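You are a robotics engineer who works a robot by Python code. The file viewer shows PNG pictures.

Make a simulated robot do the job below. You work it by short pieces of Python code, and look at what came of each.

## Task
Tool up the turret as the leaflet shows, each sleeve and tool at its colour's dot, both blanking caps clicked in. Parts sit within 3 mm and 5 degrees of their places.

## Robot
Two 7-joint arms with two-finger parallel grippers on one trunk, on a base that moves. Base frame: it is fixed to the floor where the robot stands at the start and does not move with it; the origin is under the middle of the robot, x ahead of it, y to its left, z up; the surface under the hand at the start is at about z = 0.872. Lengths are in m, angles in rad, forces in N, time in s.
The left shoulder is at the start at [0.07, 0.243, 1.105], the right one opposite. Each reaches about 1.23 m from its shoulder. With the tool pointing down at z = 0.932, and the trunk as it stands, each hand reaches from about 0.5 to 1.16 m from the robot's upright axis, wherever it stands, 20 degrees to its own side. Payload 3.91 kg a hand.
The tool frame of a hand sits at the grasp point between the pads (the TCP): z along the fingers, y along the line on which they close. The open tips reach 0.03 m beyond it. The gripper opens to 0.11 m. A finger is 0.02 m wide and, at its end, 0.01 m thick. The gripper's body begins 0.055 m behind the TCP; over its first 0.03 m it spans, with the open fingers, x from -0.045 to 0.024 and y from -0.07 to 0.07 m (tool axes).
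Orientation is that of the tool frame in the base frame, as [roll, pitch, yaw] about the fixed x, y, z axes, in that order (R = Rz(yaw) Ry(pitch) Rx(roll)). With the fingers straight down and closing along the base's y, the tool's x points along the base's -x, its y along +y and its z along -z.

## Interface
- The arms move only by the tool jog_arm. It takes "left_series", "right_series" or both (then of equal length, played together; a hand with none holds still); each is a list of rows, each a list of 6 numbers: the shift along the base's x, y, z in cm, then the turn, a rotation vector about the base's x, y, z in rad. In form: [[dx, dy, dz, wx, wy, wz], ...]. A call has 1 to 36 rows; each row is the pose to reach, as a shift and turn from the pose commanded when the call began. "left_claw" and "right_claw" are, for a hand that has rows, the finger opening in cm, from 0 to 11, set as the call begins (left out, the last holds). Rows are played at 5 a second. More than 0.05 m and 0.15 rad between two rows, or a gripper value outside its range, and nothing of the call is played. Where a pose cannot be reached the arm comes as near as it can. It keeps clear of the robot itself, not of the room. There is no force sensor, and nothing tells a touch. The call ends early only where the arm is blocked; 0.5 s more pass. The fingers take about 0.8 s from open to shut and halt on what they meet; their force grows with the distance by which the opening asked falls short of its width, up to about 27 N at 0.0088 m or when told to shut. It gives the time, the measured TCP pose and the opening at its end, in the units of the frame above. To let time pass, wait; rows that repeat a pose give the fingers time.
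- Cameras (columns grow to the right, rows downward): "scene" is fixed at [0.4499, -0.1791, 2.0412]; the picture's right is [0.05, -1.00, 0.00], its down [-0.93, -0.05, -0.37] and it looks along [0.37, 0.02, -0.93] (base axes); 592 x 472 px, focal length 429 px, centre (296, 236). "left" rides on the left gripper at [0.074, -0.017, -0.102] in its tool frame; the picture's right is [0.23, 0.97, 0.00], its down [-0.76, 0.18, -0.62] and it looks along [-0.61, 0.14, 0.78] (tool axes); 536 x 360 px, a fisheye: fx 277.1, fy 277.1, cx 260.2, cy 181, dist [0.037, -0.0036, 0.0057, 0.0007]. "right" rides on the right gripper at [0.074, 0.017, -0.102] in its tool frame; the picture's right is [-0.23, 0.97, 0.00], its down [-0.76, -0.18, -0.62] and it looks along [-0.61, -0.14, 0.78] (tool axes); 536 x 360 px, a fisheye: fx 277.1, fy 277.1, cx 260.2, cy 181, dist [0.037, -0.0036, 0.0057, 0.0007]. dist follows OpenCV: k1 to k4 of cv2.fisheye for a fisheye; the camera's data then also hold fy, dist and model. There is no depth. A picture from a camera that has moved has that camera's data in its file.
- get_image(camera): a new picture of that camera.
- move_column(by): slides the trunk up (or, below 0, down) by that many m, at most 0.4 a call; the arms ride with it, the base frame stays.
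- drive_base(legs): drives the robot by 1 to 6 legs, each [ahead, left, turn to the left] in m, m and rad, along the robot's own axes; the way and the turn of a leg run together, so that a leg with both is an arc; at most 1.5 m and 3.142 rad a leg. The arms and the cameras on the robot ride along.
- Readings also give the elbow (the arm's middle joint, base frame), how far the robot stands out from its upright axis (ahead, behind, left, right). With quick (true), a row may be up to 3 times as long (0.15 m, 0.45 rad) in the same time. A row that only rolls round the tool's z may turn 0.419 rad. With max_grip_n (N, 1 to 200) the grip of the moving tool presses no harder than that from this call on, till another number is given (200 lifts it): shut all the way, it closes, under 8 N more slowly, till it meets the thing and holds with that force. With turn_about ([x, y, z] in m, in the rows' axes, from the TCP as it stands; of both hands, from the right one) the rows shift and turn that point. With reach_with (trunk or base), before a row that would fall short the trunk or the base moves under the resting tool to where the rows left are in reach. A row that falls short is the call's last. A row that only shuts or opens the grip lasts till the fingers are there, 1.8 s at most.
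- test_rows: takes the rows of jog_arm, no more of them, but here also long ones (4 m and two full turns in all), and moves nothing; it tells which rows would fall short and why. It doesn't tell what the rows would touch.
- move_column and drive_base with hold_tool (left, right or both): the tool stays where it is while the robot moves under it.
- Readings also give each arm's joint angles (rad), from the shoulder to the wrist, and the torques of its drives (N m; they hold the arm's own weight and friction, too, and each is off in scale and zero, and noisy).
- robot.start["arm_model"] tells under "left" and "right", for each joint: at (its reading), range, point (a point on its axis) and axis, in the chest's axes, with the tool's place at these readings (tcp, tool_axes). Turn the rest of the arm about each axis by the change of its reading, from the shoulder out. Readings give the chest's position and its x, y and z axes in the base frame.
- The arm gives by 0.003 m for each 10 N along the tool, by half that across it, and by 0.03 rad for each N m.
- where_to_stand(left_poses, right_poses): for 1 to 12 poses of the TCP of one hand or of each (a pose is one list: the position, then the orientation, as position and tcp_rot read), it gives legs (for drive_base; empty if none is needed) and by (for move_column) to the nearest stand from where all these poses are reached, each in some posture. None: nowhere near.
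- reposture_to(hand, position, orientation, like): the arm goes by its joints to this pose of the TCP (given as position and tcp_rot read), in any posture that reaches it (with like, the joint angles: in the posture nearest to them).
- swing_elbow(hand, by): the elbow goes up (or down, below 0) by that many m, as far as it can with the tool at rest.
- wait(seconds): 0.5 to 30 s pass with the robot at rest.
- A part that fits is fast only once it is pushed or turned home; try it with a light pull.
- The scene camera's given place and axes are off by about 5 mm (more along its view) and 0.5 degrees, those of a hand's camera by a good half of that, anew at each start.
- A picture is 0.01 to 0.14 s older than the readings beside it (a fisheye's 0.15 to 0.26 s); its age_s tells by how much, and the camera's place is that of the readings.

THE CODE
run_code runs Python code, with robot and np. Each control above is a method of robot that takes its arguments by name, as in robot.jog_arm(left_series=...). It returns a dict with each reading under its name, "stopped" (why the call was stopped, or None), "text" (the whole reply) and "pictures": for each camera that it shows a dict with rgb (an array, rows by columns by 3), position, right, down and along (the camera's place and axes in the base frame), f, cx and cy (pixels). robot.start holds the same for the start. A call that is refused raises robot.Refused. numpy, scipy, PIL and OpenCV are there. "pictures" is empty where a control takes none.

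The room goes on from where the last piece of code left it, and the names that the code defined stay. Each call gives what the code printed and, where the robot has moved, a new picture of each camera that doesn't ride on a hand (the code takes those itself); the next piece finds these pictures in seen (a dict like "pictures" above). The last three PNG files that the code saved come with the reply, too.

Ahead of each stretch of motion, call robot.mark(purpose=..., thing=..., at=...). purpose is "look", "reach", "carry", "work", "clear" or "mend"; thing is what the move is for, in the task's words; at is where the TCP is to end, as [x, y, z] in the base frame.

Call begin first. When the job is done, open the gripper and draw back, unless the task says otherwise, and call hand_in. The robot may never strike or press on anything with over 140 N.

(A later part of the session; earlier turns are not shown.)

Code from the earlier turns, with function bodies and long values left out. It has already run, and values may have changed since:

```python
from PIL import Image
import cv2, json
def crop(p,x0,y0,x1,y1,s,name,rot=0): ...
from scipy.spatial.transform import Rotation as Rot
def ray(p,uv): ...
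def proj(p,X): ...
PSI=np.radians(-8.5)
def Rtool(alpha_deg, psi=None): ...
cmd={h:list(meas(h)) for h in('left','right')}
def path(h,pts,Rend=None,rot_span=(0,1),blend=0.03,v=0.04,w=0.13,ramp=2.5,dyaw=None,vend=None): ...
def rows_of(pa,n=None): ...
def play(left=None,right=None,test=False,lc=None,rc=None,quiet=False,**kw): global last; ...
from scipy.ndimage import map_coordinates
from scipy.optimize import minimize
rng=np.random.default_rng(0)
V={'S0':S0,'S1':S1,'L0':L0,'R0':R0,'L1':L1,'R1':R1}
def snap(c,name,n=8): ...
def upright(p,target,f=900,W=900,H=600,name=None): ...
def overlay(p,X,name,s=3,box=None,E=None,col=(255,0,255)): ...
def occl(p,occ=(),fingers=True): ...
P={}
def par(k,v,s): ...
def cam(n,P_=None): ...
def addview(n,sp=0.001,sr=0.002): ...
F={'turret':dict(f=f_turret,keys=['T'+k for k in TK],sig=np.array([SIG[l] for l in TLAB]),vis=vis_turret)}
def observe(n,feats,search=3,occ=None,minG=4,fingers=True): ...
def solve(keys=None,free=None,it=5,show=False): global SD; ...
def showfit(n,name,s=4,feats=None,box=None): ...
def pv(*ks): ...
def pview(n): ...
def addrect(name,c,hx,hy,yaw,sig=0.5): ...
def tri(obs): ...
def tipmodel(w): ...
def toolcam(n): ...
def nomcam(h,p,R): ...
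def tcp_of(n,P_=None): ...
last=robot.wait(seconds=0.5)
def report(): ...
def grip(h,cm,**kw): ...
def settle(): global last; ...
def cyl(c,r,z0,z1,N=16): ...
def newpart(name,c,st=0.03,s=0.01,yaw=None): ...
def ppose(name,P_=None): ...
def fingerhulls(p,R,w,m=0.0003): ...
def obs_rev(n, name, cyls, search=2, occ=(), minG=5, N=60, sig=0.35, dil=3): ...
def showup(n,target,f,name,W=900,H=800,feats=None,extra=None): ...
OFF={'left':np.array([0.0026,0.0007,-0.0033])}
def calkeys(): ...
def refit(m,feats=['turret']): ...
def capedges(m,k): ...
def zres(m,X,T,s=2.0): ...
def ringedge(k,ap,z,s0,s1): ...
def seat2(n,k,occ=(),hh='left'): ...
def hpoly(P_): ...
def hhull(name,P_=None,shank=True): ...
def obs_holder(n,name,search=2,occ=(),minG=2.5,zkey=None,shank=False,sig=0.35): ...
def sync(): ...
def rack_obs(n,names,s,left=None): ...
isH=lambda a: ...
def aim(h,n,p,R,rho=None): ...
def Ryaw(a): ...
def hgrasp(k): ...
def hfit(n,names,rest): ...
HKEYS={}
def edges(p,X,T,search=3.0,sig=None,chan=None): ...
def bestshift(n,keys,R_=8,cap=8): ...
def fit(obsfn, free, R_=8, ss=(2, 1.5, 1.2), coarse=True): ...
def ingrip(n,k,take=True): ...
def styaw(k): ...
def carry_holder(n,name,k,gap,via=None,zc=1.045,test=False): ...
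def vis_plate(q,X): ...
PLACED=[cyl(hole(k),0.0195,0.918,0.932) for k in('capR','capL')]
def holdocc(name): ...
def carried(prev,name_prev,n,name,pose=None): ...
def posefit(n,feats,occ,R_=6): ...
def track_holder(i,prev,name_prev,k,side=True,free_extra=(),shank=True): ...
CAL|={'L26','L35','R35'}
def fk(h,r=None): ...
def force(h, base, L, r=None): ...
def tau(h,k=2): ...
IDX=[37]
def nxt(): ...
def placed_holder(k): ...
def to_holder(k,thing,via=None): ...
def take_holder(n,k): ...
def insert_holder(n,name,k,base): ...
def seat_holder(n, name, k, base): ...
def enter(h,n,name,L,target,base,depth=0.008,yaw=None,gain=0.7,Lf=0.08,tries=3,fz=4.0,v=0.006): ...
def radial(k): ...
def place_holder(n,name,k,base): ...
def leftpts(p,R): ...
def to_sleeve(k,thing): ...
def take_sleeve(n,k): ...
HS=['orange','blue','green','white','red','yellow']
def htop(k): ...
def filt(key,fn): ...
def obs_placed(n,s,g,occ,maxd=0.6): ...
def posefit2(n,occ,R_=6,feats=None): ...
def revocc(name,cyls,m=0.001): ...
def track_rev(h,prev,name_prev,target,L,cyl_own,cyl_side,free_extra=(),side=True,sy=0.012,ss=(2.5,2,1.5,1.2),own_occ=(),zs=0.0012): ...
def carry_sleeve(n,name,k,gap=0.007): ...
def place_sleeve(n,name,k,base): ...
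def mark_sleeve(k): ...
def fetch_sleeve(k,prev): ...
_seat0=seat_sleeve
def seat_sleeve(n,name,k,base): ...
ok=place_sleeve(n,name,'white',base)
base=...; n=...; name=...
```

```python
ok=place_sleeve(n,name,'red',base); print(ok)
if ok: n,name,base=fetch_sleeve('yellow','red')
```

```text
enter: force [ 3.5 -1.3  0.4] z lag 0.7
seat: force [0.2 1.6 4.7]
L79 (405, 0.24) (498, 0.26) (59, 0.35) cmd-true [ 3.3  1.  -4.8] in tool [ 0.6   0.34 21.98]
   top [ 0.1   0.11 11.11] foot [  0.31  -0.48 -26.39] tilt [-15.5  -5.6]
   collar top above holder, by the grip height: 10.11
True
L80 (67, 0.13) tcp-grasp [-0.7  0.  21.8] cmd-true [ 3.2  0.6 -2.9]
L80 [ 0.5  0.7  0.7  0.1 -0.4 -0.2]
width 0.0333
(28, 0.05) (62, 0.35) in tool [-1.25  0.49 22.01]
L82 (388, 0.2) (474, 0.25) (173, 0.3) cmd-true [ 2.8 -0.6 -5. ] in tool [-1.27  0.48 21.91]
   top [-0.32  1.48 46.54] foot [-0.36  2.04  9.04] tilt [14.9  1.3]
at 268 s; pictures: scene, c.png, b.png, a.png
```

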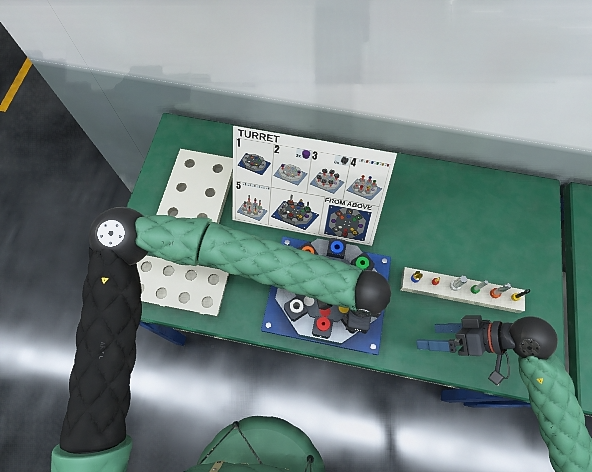

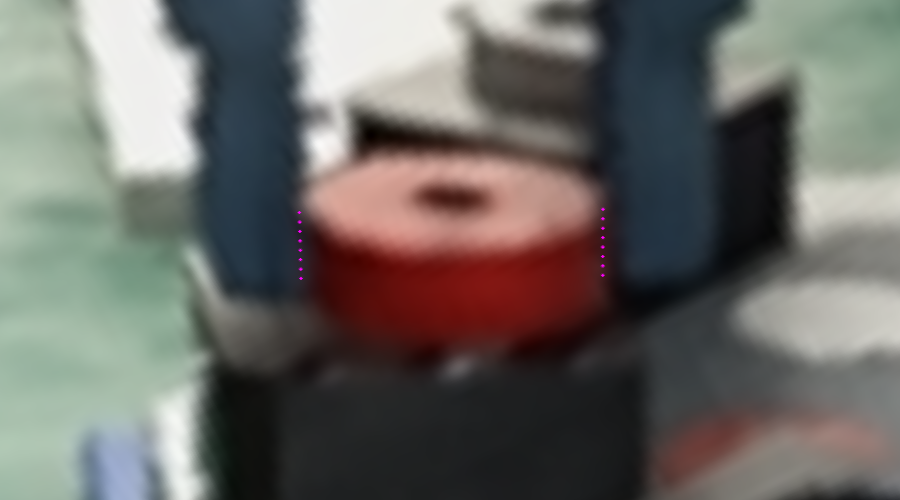

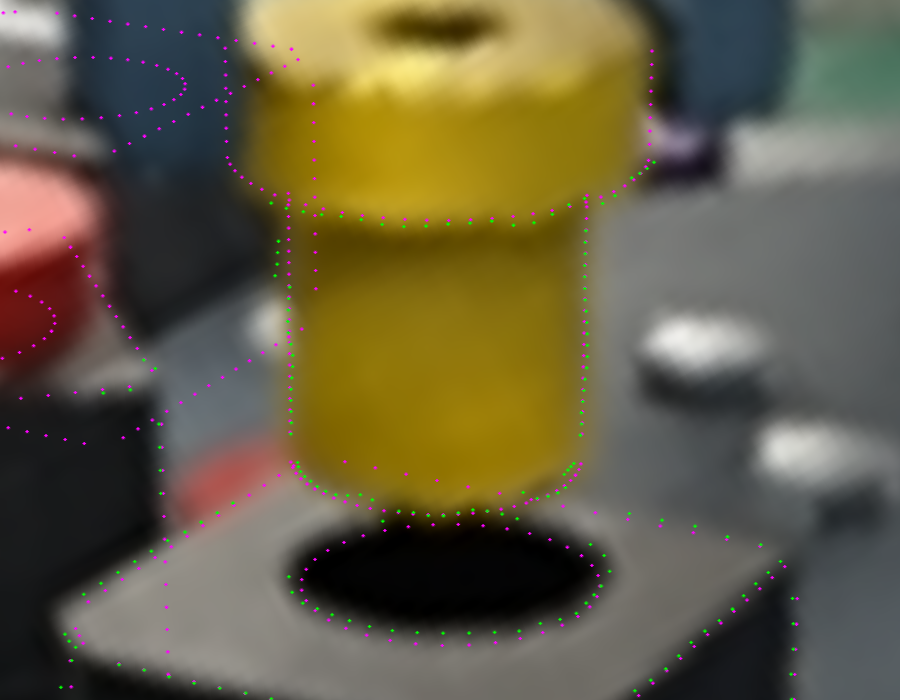

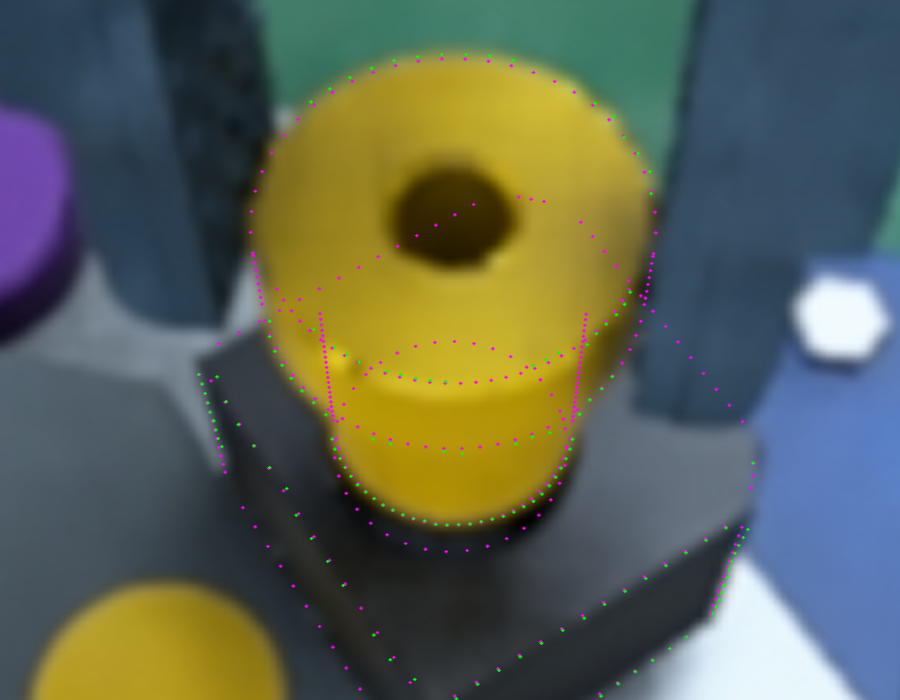

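```python
ok=place_sleeve(n,name,'yellow',base); print(ok)
print([k for k in V])
tc=[0.775,-0.60,0.925]
ims=[upright(cam(v),t,f,700,420)[0] for v,t,f in(('R0',tc,900),('R1',tc,900),('L40',[0.785,-0.54,0.92],1400),('L53',[0.785,-0.53,0.92],1600),('R3',[0.77,-0.62,0.93],800),('S1',tc,2400))]
Image.fromarray(np.vstack([np.hstack(ims[i:i+2]) for i in(0,2,4)])).save('a.png')
upright(cam('L62'),[0.985,-0.14,0.945],2000,1000,900,'b.png');
```

```text
enter: force [ 1.1  1.4 -1.7] z lag 0.2
seat: force [ 0.5 -1.   5. ]
L83 (324, 0.19) (427, 0.25) (60, 0.42) cmd-true [ 2.9  0.7 -4.7] in tool [-0.79  0.28 21.7 ]
   top [-0.11  0.81 11.02] foot [ -0.04   0.32 -26.47] tilt [-13.2  -1.9]
   collar top above holder, by the grip height: 10.44
True
['S0', 'S1', 'L0', 'R0', 'L1', 'R1', 'L2', 'R2', 'L3', 'L3c', 'R3', 'L4', 'R4', 'L5', 'R5', 'L6', 'R6', 'L7', 'R7', 'L8', 'R8', 'R9', 'L10', 'R10', 'L11', 'R11', 'L12', 'R12', 'L13', 'R13', 'L14', 'R14', 'L15', 'R15', 'L16', 'R16', 'L17', 'R17', 'L18', 'R18', 'L19', 'R19', 'L20', 'R20', 'L21', 'R21', 'L22', 'R22', 'L23', 'R23', 'L24', 'R24', 'L25', 'L26', 'R26', 'L27', 'R27', 'L28', 'L29', 'R29', 'L30', 'R30', 'L31', 'R31', 'L32', 'R32', 'L33', 'R33', 'L34', 'L35', 'R35', 'L36', 'R36', 'L37', 'R37', 'L38', 'L39', 'L40', 'R40', 'L41', 'R41', 'L42', 'R42', 'L43', 'S2', 'L44', 'L45', 'R45', 'L46', 'R46', 'L47', 'L48', 'L49', 'R49', 'L50', 'R50', 'L51', 'L52', 'L53', 'R53', 'L54', 'R54', 'L55', 'L56', 'L57', 'R57', 'S3', 'L58', 'R58', 'L59', 'R59', 'L60', 'L61', 'R61', 'S4', 'L62', 'R62', 'L63', 'R63', 'L64', 'L65', 'L66', 'R66', 'L67', 'R67', 'L68', 'L69', 'L70', 'R70', 'L71', 'R71', 'L72', 'L73', 'L74', 'R74', 'L75', 'R75', 'L76', 'L77', 'L78', 'R78', 'L79', 'R79', 'L80', 'L81', 'L82', 'R82', 'L83', 'R83']
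at 271 s; pictures: scene, c.png, a.png, b.png
```

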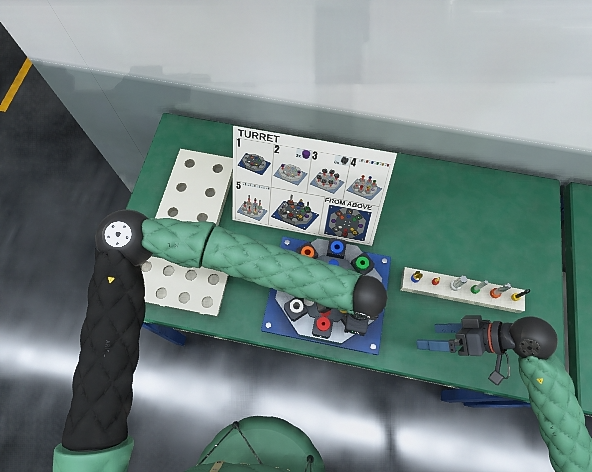

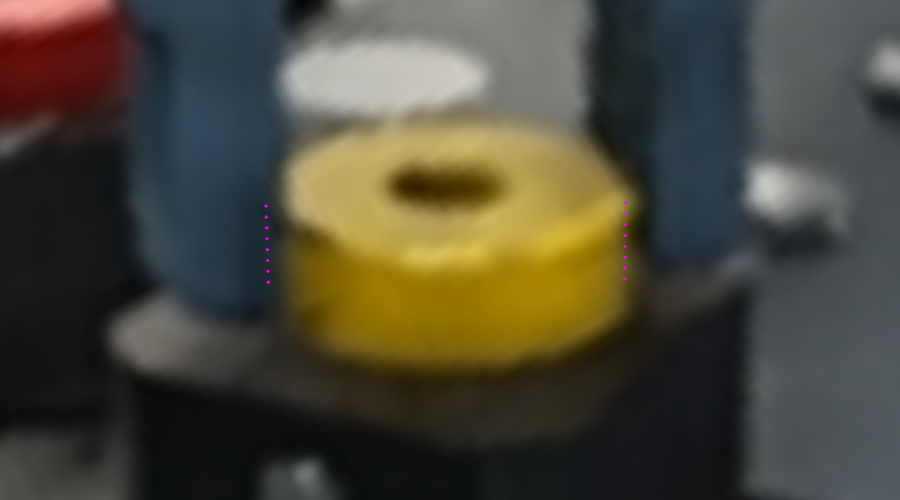

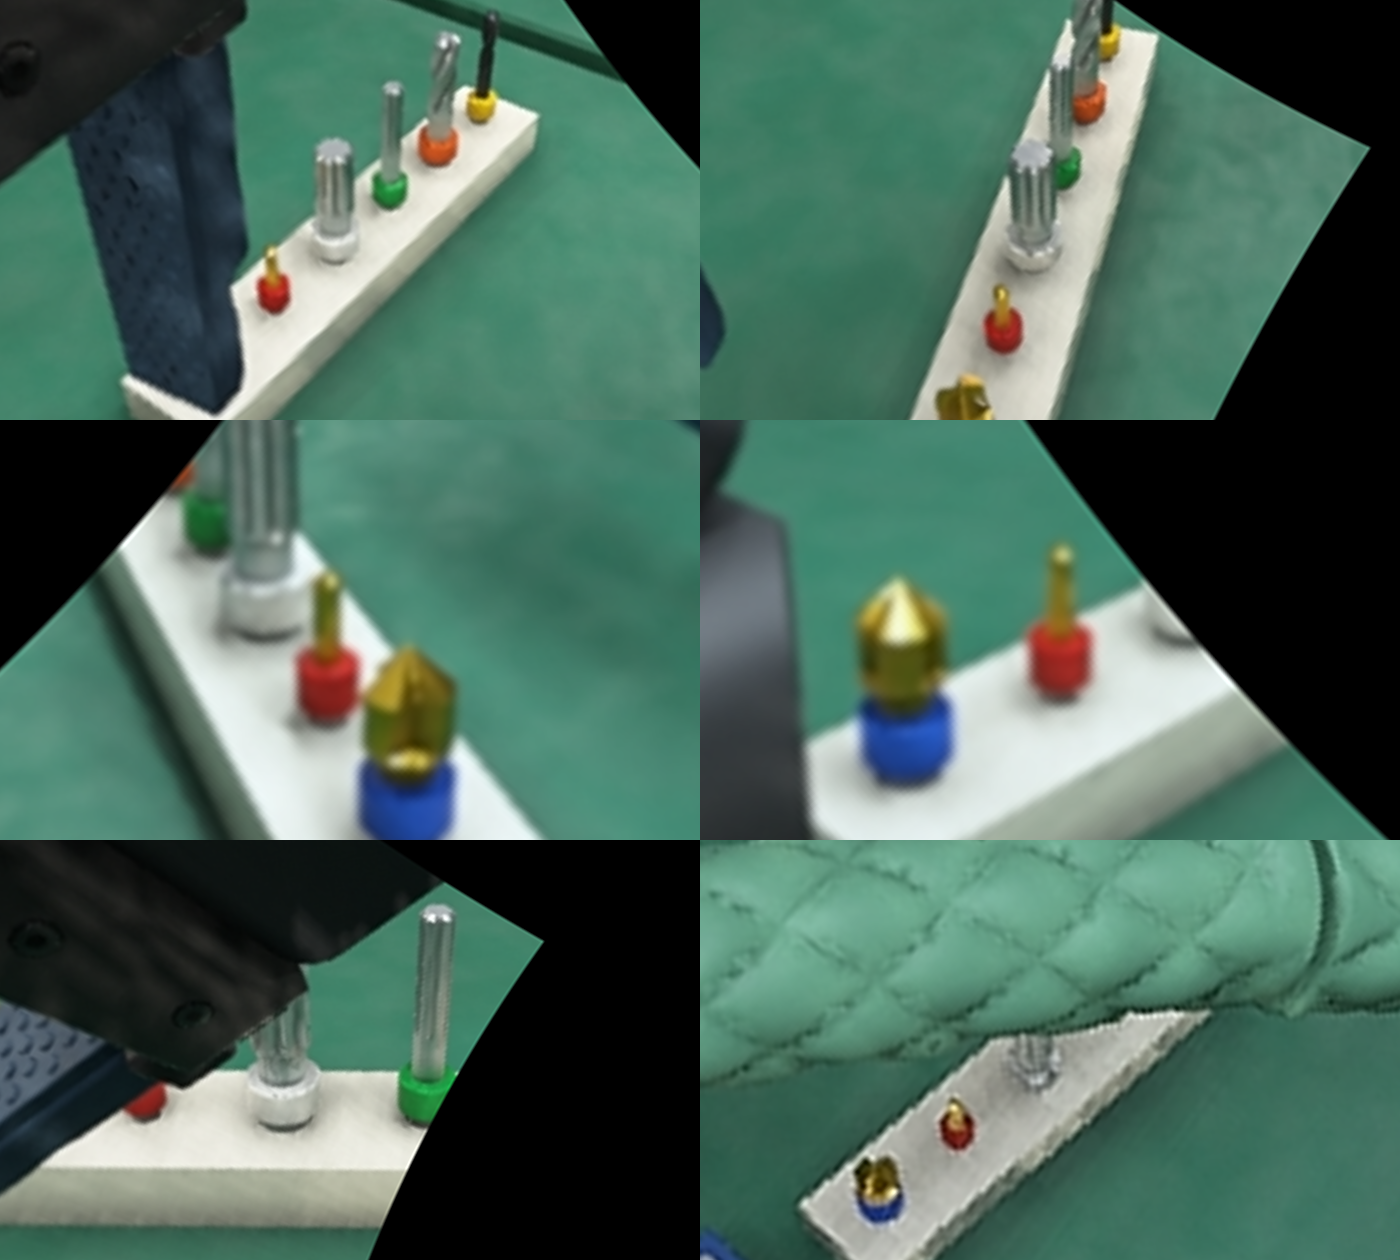

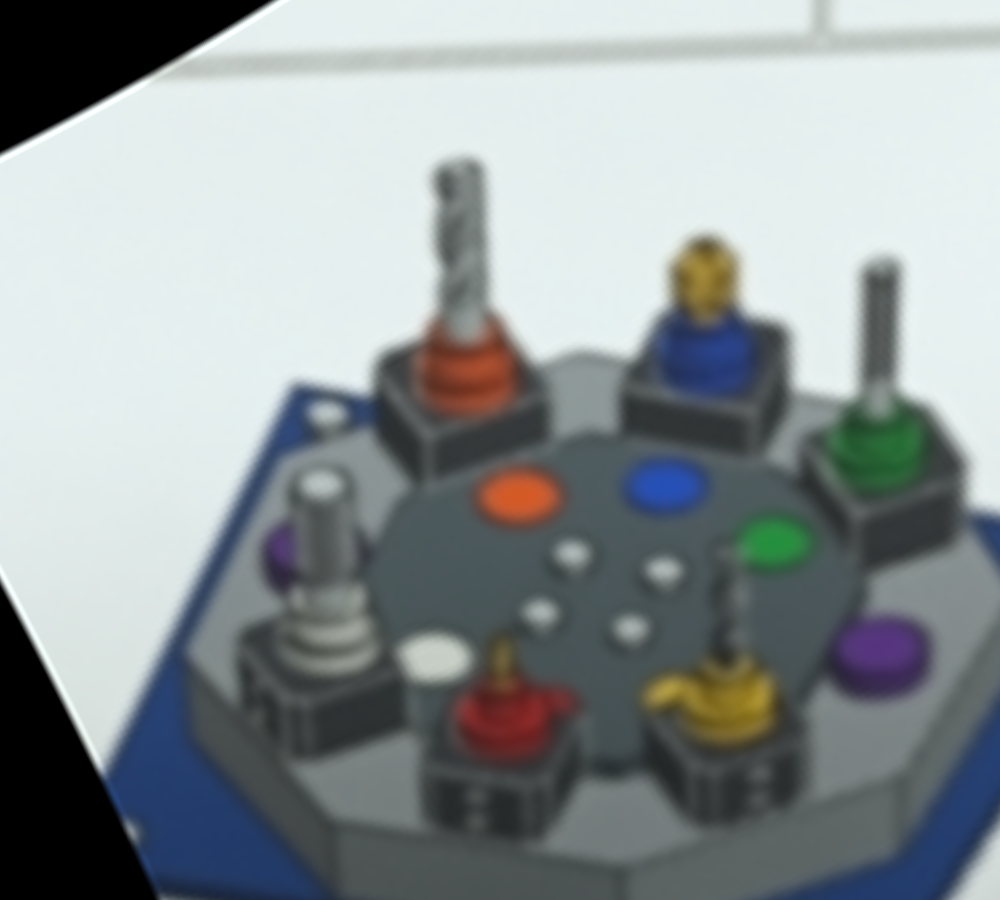

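```python
TO=['blue','red','white','green','orange','yellow']
crop(V['S4'],395,258,540,320,9,'a.png')
def back(v,t,f,W,H,uv):
    q=cam(v); im,u=upright(q,t,f,W,H); return proj(q,q['position']+ray(u,uv)[0])[0]
vw={'R0':(tc,900,0,0),'R1':(tc,900,700,0),'L40':([0.785,-0.54,0.92],1400,0,420),'L53':([0.785,-0.53,0.92],1600,700,420),'R3':([0.77,-0.62,0.93],800,0,840)}
def pt_(obs): return tri([(cam(v),back(v,vw[v][0],vw[v][1],700,420,[x-vw[v][2],y-vw[v][3]])) if v!='S4' else (cam(v),np.array([x,y])) for v,x,y in obs])
M={'blue tip':[('L40',409,646),('L53',898,577)],'red tip':[('R0',272,250),('R1',1001,289),('L40',329,577),('L53',1062,548)],
 'white tip':[('R0',335,150),('R1',1033,155),('S4',463.3,278.3)],'green tip':[('R0',393,87),('R3',436,911),('S4',485.7,281.5)],'orange tip':[('R0',446,38),('S4',507.5,285)],'yellow tip':[('R0',492,14),('S4',528,290.3)],
 'red collar top':[('R0',273,286),('R1',1003,322),('L40',328,659),('L53',1061,632)],'green collar top':[('R0',390,183),('R3',429,1077)],'white collar top':[('R0',335,238),('R1',1034,243),('R3',283,1080),('L40',266,581)],'blue collar top':[('L40',408,778),('L53',905,709)],
 'orange collar top':[('R0',438,138),('R1',1089,96),('S4',495.7,292.5)],'yellow collar top':[('R0',483,98),('S4',515.7,296.5)]}
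TP={}
for k,o in M.items():
    TP[k],e=pt_(o); print(k,TP[k],np.round(np.abs(e).max(),1))
```

```text
blue tip [ 0.7991 -0.4889  0.9467] 0.2
red tip [ 0.7901 -0.5427  0.9366] 0.5
white tip [ 0.7828 -0.5964  0.9669] 0.5
green tip [ 0.7745 -0.6486  0.9786] 0.8
orange tip [ 0.766  -0.6999  0.9844] 0.3
yellow tip [ 0.7577 -0.7547  0.9749] 0.1
red collar top [ 0.7904 -0.542   0.9117] 0.6
green collar top [ 0.7746 -0.6498  0.9101] 1.9
white collar top [ 0.7825 -0.5946  0.9075] 3.0
blue collar top [ 0.7988 -0.4886  0.9107] 0.4
orange collar top [ 0.7647 -0.7002  0.9111] 1.3
yellow collar top [ 0.7564 -0.7524  0.9134] 0.2
at 271 s; pictures: a.png
```

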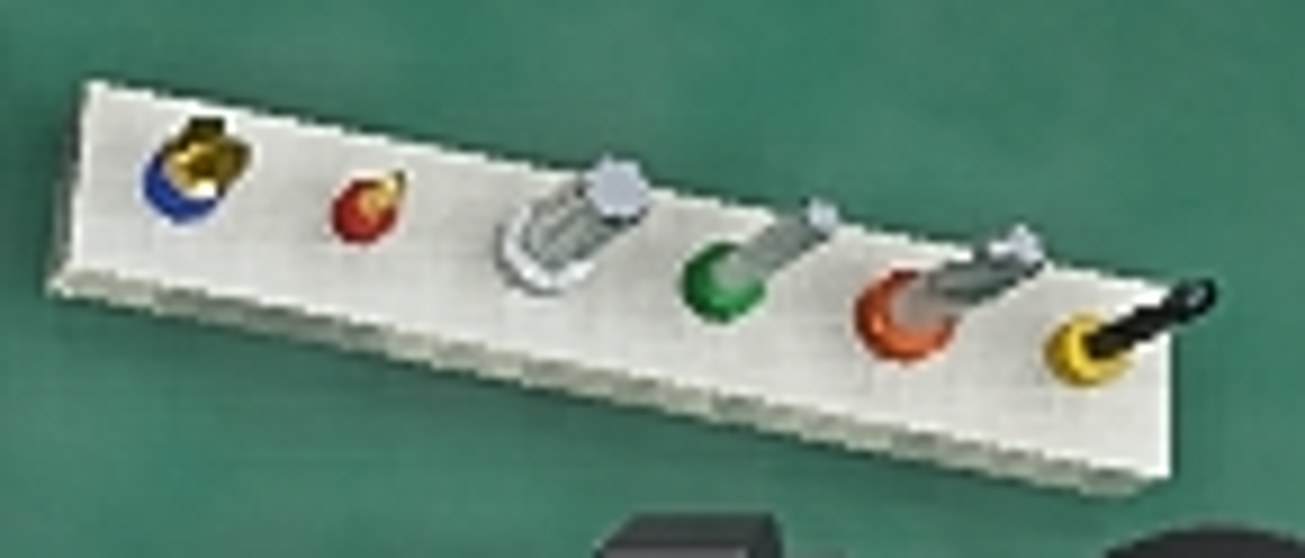

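```python
q0=dict(V['L1']); q0['w']=0.11; mk=255-occl(q0).astype(np.uint8)*255; mk[0]=0;mk[:,0]=0;mk[:,-1]=0
sdfL=cv2.distanceTransform(mk,cv2.DIST_L2,5)-cv2.distanceTransform(255-mk,cv2.DIST_L2,5)
tp=np.array([htop(k) for k in HS]); ptsL=np.r_[tp,tp+[0,0,0.035],tp+[0,0,0.062]]
hpL=np.array([[0,.065,.03],[0,-.065,.03],[0,.075,-.02],[0,-.075,-.02],[-.045,.07,-.055],[-.045,-.07,-.055],[.024,.07,-.055],[.024,-.07,-.055],[.1,-.017,-.085],[.1,-.017,-.13],[0,0,-.19]])
sweep=np.vstack([htop(k)+[0,0,z]+Rtool(90).apply([[x,y,zz] for x in(0.05,0.10) for y in(-0.008,0.042) for zz in(-0.085,-0.135)]+[[x,y,zz] for x in(-0.045,0.024) for y in(-0.07,0,0.07) for zz in(-0.055,-0.1)]+[[0,0.03,0.03],[0,-0.03,0.03]]) for k in('white','orange','red') for z in(0.04,0.065,0.09,0.115)])
Rnow=Rtool(90)
def costL(x,show=False):
    p=x[:3]; R=Rot.from_rotvec(x[3:])*Rnow; q=nomcam('left',p,R); uv=proj(q,ptsL)
    uc=np.clip(uv,0,[535,359]); m=map_coordinates(sdfL,[uc[:,1],uc[:,0]],order=1)-np.linalg.norm(uv-uc,axis=1)
    H=p+R.apply(hpL); cl=np.linalg.norm(H[:,None]-sweep[None],axis=2).min()
    d=q['position']-[P['Tx'],P['Ty'],0.965]; el=np.degrees(np.arcsin(d[2]/np.linalg.norm(d))); az=np.degrees(np.arctan2(d[1],d[0])-PSI)
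    c=(np.maximum(0,8-m)**2).sum()/100+max(0,0.05-cl)**2*3e4+np.maximum(0,0.915-H[:,2]).sum()*1e3+np.linalg.norm(d)*25+np.linalg.norm(x[3:])*1.0+max(0,el-22)*0.3+max(0,13-el)*0.3+max(0,abs(az-100)-15)*0.2+max(0,0.97-H[-1,2])*100
    if show: print(np.round(x,3),'c',round(c,2),'margin',m.min().round(),'dist',np.linalg.norm(d).round(3),'el',round(el),'az',round(az),'clear',cl.round(3),'cam',q['position'],'wrist',H[-1])
    return c
resL=[]
for i in range(14):
    x0=np.r_[np.array([0.74,0.0,1.03])+rng.normal(0,0.03,3),rng.normal([-0.7,0,0],0.35)]
    o=minimize(costL,x0,method='Nelder-Mead',options=dict(maxfev=1500,adaptive=True)); resL.append((o.fun,o.x))
resL.sort(key=lambda a:a[0])
for f,x in resL[:8]: costL(x,True)
```

```text
[ 0.727 -0.075  1.051 -1.066 -0.004  0.202] c 9.0 margin 6.0 dist 0.313 el 13 az 109 clear 0.049 cam [0.6987 0.0485 1.0355] wrist [0.7079 0.0905 1.1435]
[ 0.767 -0.036  1.049 -0.931  0.088 -0.023] c 9.92 margin 5.0 dist 0.354 el 14 az 96 clear 0.05 cam [0.7682 0.0913 1.0489] wrist [0.7829 0.1162 1.1615]
[ 0.735 -0.022  1.05  -0.966 -0.246  0.573] c 10.07 margin 7.0 dist 0.354 el 13 az 115 clear 0.049 cam [0.6582 0.0796 1.0447] wrist [0.6505 0.1119 1.156 ]
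[ 0.756 -0.007  1.017 -0.717  0.03  -0.716] c 10.12 margin 8.0 dist 0.364 el 13 az 87 clear 0.05 cam [0.8226 0.0964 1.047 ] wrist [0.8054 0.1048 1.1616]
[ 0.691 -0.016  1.028 -0.745 -0.081  0.294] c 10.28 margin 7.0 dist 0.379 el 13 az 115 clear 0.075 cam [0.6493 0.1015 1.0516] wrist [0.6572 0.1082 1.1674]
[ 0.768 -0.008  1.013 -0.745 -0.214 -0.88 ] c 10.31 margin 8.0 dist 0.366 el 13 az 85 clear 0.05 cam [0.8347 0.0951 1.0472] wrist [0.7916 0.1195 1.1524]
[ 0.693  0.003  1.017 -0.686 -0.005 -0.546] c 10.32 margin 8.0 dist 0.378 el 13 az 100 clear 0.05 cam [0.7415 0.116  1.05  ] wrist [0.7253 0.1177 1.165 ]
[ 0.759 -0.008  1.035 -0.794 -0.258 -0.201] c 10.37 margin 8.0 dist 0.38 el 13 az 98 clear 0.065 cam [0.759  0.1187 1.0506] wrist [0.7305 0.1301 1.1626]
at 271 s; pictures: none, as the robot has not moved
```

```python
x=resL[0][1].copy(); x[1]+=0.015; costL(x,True); pparkL=x[:3]; RparkL=Rot.from_rotvec(x[3:])*Rnow
OFF['right']=cmd['right'][0]-tcp_of('R83')[0]; print(OFF['right'])
TX={k:(TP[k+' collar top'][:2]+TP[k+' tip'][:2])/2 for k in TO}
c0=cmd['left'][0].copy()
pl=path('left',[[c0[0],c0[1],1.03],[0.715,-0.14,1.06],pparkL+OFF['left']],RparkL,rot_span=(0.15,1),blend=[0.025,0.05])
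tg=np.r_[TX['blue'],0.972]+OFF['right']
pr=path('right',[[0.70,-0.50,1.06],[tg[0],tg[1],1.04],tg],Rtool(90),rot_span=(0.0,0.8),blend=[0.04,0.04])
play(pl,pr,test=True)
```

```text
[ 0.727 -0.06   1.051 -1.066 -0.004  0.202] c 9.59 margin 4.0 dist 0.328 el 12 az 108 clear 0.055 cam [0.6987 0.0635 1.0355] wrist [0.7079 0.1055 1.1435]
[ 0.0047 -0.0024 -0.003 ]
22 rows; every row is in reach
at 271 s; pictures: scene
```

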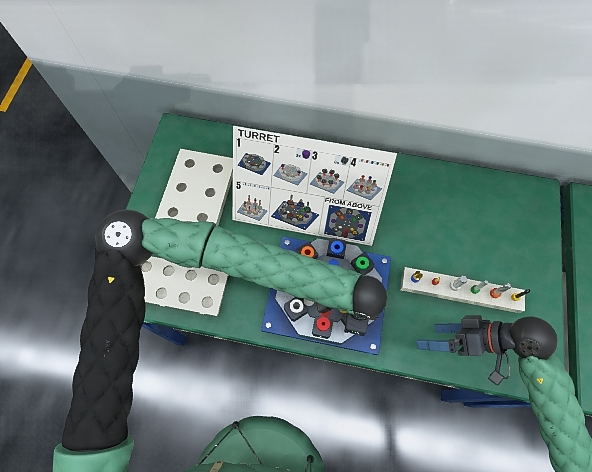

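```python
def handpts(h,p,R,w):
    s=-1 if h=='left' else 1
    return p+R.apply([[x,s*0.017+y,z] for x in(0.05,0.10) for y in(-0.025,0.025) for z in(-0.085,-0.135)]+[[x,y,z] for x in(-0.045,0.024) for y in(-0.07,0,0.07) for z in(-0.055,-0.1)]+[[0,s_*(w/2+0.01),z] for s_ in(-1,1) for z in(0.03,0,-0.03)]+[[x,y,-0.19] for x,y in((.05,0),(-.05,0),(0,.05),(0,-.05))])
nr=max(pl['n'],pr['n']); rl,rr=rows_of(pl,nr),rows_of(pr,nr); ds=[]
tips=np.array([TP[k+' tip'] for k in TO])
for a,b in zip(rl,rr):
    A=handpts('left',cmd['left'][0]+a[:3]/100,Rot.from_rotvec(a[3:])*cmd['left'][1],0.11); B=handpts('right',cmd['right'][0]+b[:3]/100,Rot.from_rotvec(b[3:])*cmd['right'][1],0.06)
    ds.append((np.linalg.norm(A[:,None]-B[None],axis=2).min(),A[:,2].min(),np.linalg.norm(B[:,None]-tips[None],axis=2).min()))
print(np.round(np.array(ds).T,3))
assert min(d[0] for d in ds)>0.05
robot.mark(purpose='clear',thing='yellow sleeve',at=list(pparkL))
grip('left',4.7,quiet=True)
robot.mark(purpose='reach',thing='blue tool',at=list(np.r_[TX['blue'],0.931]))
play(pl,pr,lc=11,rc=4.2); settle()
i=nxt(); nR='R%d'%i; nL='L%d'%i
snap('right',nR); addview(nR,0.0008,0.0012); snap('left',nL); addview(nL,0.001,0.0015); print(posefit2(nL,[]))
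crop(V[nR],0,0,536,360,2,'a.png'); showfit(nL,'b.png',2,box=[0,0,536,360]); upright(cam(nL),[P['Tx'],P['Ty'],0.97],1200,1200,700,'c.png'); print(last['right_elbow'],last['left_elbow'])
```

```text
[[0.111 0.105 0.101 0.113 0.135 0.158 0.177 0.195 0.215 0.222 0.226 0.229 0.235 0.244 0.258 0.265 0.272 0.282 0.29  0.301 0.31  0.313]
 [0.954 0.966 0.985 1.    1.005 1.007 1.01  1.012 1.015 1.017 1.02  1.023 1.025 1.028 1.03  1.031 1.033 1.027 1.017 1.007 1.002 1.001]
 [0.119 0.116 0.114 0.114 0.115 0.116 0.118 0.121 0.12  0.116 0.112 0.104 0.096 0.089 0.084 0.08  0.076 0.071 0.063 0.042 0.035 0.036]]
left t 276.5 pos [ 0.7259 -0.058   1.0497] err mm [-3.7  0.6  1.6] rot mrad [-1.9 -0.2 -1.2] w 0.1095 
   q [1.419, 0.883, -1.321, 2.306, 1.655, -0.667, -0.124] tau [28.93, 2.01, 14.64, -1.38, 0.1, 1.25, 0.2] chest z 1.1128
right t 276.5 pos [ 0.8017 -0.4895  0.9698] err mm [-2.   1.7  0.8] rot mrad [-3.9  1.2  0.6] w 0.0423 
   q [2.131, 1.251, -2.117, 2.039, -1.433, 1.485, -0.684] tau [45.45, -12.88, 22.08, -4.14, -0.05, 0.12, 0.37] chest z 1.1128
(351, 0.32)
[0.4005, -0.7927, 1.2028] [0.5812, 0.5892, 1.0651]
at 277 s; pictures: scene, a.png, b.png, c.png
```

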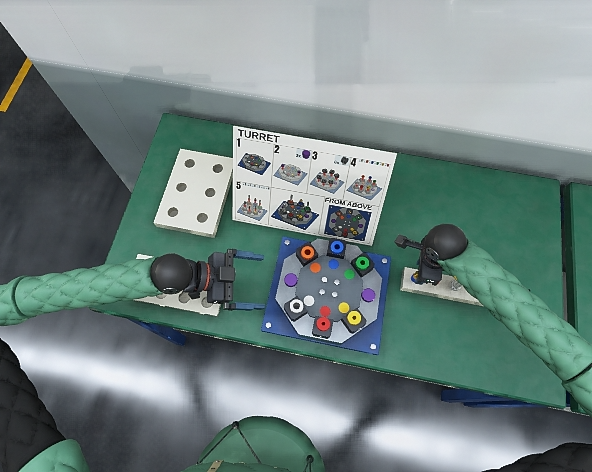

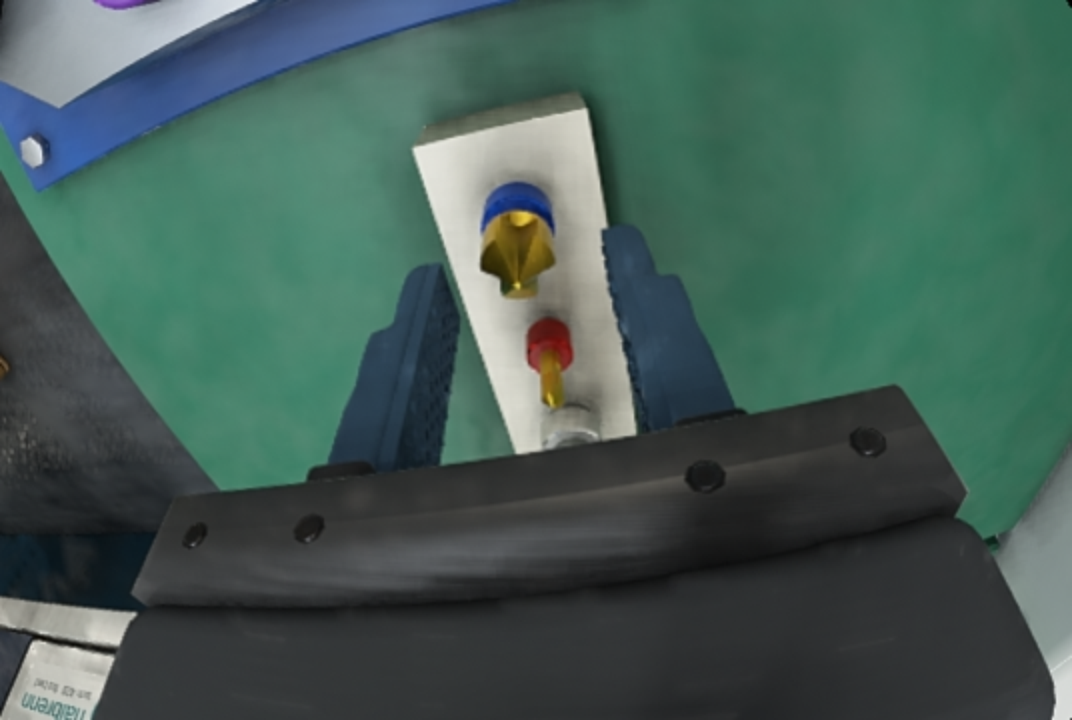

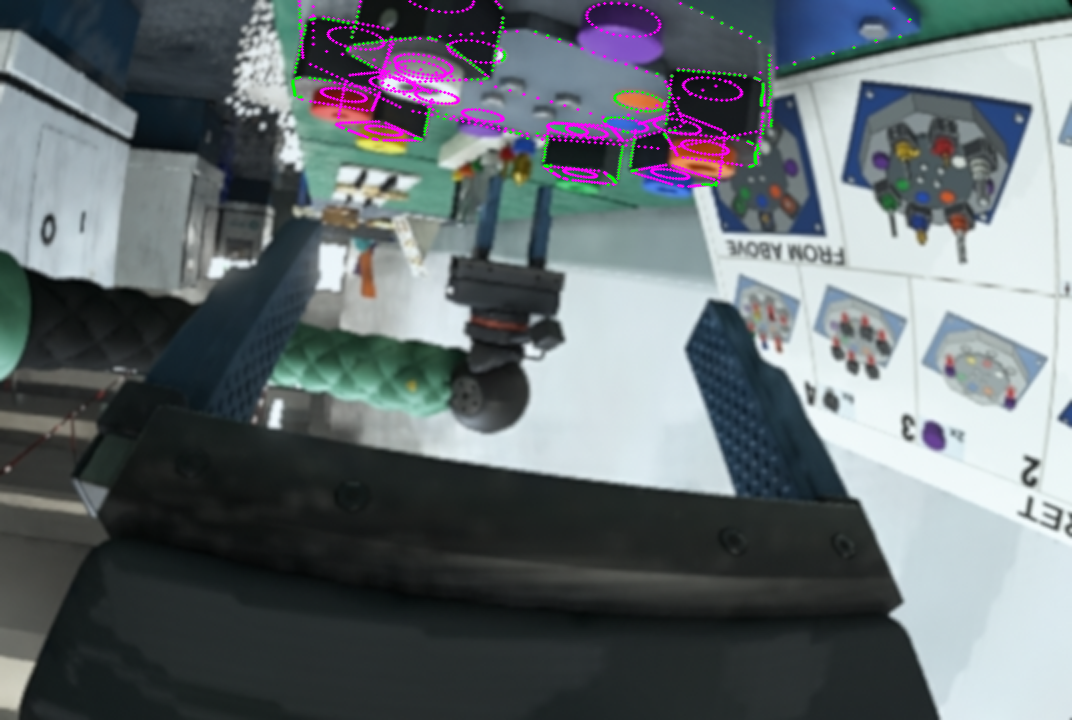

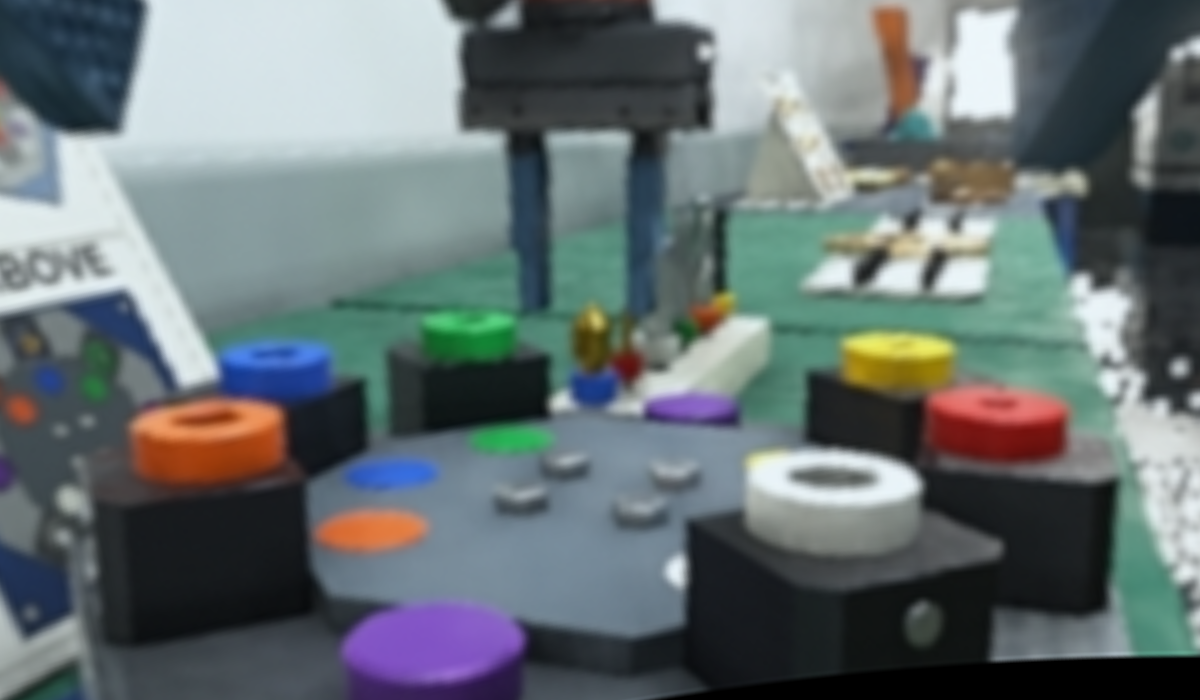

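```python
DIA={'red':0.006,'yellow':0.008,'green':0.010,'blue':0.012,'orange':0.014,'white':0.018}
par('cH',0.012,0.003); par('cz',0.910,0.01); par('cL',0.042,0.006)
for k in TO:
    par('rc'+k,DIA[k]/2+0.0042,0.002); par('rs'+k,DIA[k]/2,0.001); par('ru'+k,DIA[k]/2,0.001)
    newpart('k'+k,np.r_[TX[k],0.910],st=0.008,s=0.003)
TIP={k:TP[k+' tip'][2]-0.910 for k in TO}
HEADR={'blue':0.0115,'white':0.0108}
def cutter(name,k,m=0.001):
    c,R=ppose(name); r=DIA[k]/2
    if k in HEADR: return [c+R.apply(cyl([0,0],r+m,0,0.012)),c+R.apply(cyl([0,0],HEADR[k]+m,0.008,TIP[k]-(0.009 if k=='blue' else 0)))]
    return [c+R.apply(cyl([0,0],r+m,0,TIP[k]))]
def COLLAR(k,fl='tnsb'): return [(0,'cH','rc'+k,0.0005,0.0005,fl)]
cs=np.array([tri([(cam('R1'),np.array([169,57.5])+0),(cam(nR),np.array([293.5,54])),(cam('S4'),np.array([402.3,288.7]))])[0],tri([(cam('R1'),np.array([173,82.])),(cam(nR),np.array([206.5,74])),(cam('S4'),np.array([404.3,266.5]))])[0]]); print(cs)
mid=np.mean([TX[k] for k in TO],0); addrect('rackT',[mid[0],mid[1],0.894],0.03,0.165,PSI)
tv={'S4':TO,'R0':TO[1:],'R1':TO,'L40':TO[:3],'L53':TO[:2],'R3':['white','green'],nR:TO[:2],nL:['blue']}
def obs_racktools(n,names,s,g=None,left=TO):
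    q=cam(n); fh=fingerhulls(*tcp_of(n),V[n].get('w',0.11),0.001) if V[n]['cam']!='scene' else []; ks=[]
    d={k:np.linalg.norm((ppose('k'+k)[0]-q['position'])[:2]) for k in left}
    for k in names:
        o=fh+cutter('k'+k,k)+sum([cutter('k'+j,j)+revocc('k'+j,COLLAR(j)) for j in left if d[j]<d[k]],[])
        ks.append(obs_rev(n,'k'+k,COLLAR(k),s,o,N=36,minG=5 if g is None else g,dil=1))
    return ks
def toolsocc(left=TO): return sum([cutter('k'+j,j)+revocc('k'+j,COLLAR(j)) for j in left],[])
rv=['S4','R0','R1',nR,'L40']
for s in(6,4,3,2,1.5):
    for v in rv: observe(v,['rackT'],min(s,2.5) if v=='S4' else s,occ=toolsocc())
    solve([(v,'rackT') for v in rv],free=lambda a:a.startswith('rackT'),it=3)
pv(*F['rackT']['keys'])
CAL|={'S4',nR,'L40','L53',nL}; observe('S4',['turret','plate'],1.5,occ=PLACED); observe(nR,['turret','plate'],3,occ=PLACED)
for s in(2.5,2,1.5,1.2):
    kt=sum([obs_racktools(v,names,min(s,1.5) if v=='S4' else s) for v,names in tv.items()],[])
    solve(kt,free=lambda a:a[0]=='k' or a[:2]=='rc' or a=='cH',it=2)
solve(calkeys()+sum(HKEYS.values(),[])+kt,free=lambda a:a[0] in'kv' or a[:2]=='rc' or a=='cH' or a.startswith('rackT') or a.startswith('mright'),it=2); report()
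pv(*F['rackT']['keys']); pv('cH'); pview(nR)
for k in TO: pv(*['k'+k+x for x in 'xyzab'],'rc'+k)
showfit(nR,'a.png',4,box=[150,20,400,240]); showup('R0',[0.775,-0.64,0.92],1700,'b.png',W=1100,feats=['k','rack']); print(tcp_of(nR)[0],(cmd['right'][0]-tcp_of(nR)[0])*1e3)
overlay(toolcam(nR),tipmodel(0.0423),'c.png',5,box=[140,100,390,255]);
```

```text
[[ 0.8266 -0.5132  0.709 ]
 [ 0.8039 -0.4341  0.991 ]]
rackTx=778.60(0.16)  rackTy=-622.76(0.31)  rackTz=891.81(0.29)  rackThx=30.15(0.15)  rackThy=165.29(0.27)  rackTyaw=-148.78(1.68)
Tx=753.97(0.00)  Ty=-251.86(0.00)  Tyaw=-150.63(0.00)  Tzh=928.46(0.00)  Tzr=917.80(0.00)  Trd=65.99(0.00)  Trdot=13.98(0.00)  Trh=104.98(0.00)  Trhole=15.67(0.00)  Tah=86.15(0.00)  Tar=135.82(0.00)
mL [ 1.4113 -2.6383 -4.3546 -5.7533  1.2528  6.7059] mR [-1.2741  1.9811 -1.3792 -7.5325  0.1079 -2.8608]
rackTx=778.66(0.20)  rackTy=-622.38(0.34)  rackTz=892.23(0.37)  rackThx=30.14(0.15)  rackThy=165.27(0.28)  rackTyaw=-149.00(1.69)
cH=14.18(0.23)
R84 [ 0.5  0.5  1.2  0.1 -0.4 -1. ]
kbluex=798.85(0.14)  kbluey=-488.86(0.19)  kbluez=912.38(0.35)  kbluea=2.04(7.57)  kblueb=0.14(7.39)  rcblue=11.34(0.08)
kredx=790.74(0.15)  kredy=-542.12(0.22)  kredz=911.66(0.31)  kreda=-3.02(7.68)  kredb=-1.05(7.40)  rcred=8.38(0.07)
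kwhitex=781.85(0.18)  kwhitey=-595.62(0.22)  kwhitez=911.18(0.36)  kwhitea=-0.71(7.61)  kwhiteb=-2.04(7.62)  rcwhite=13.46(0.10)
kgreenx=774.72(0.24)  kgreeny=-649.23(0.33)  kgreenz=911.72(0.41)  kgreena=-2.49(7.73)  kgreenb=-0.52(7.70)  rcgreen=10.62(0.14)
korangex=766.72(0.30)  korangey=-702.70(0.62)  korangez=910.30(0.77)  korangea=-2.33(7.91)  korangeb=-1.34(7.79)  rcorange=12.61(0.15)
kyellowx=758.68(0.29)  kyellowy=-755.96(0.68)  kyellowz=910.46(0.77)  kyellowa=-0.87(7.93)  kyellowb=-1.80(7.81)  rcyellow=9.77(0.15)
[ 0.7999 -0.4896  0.9731] [ 3.7647 -1.5691 -4.1227]
at 277 s; pictures: a.png, b.png, c.png
```

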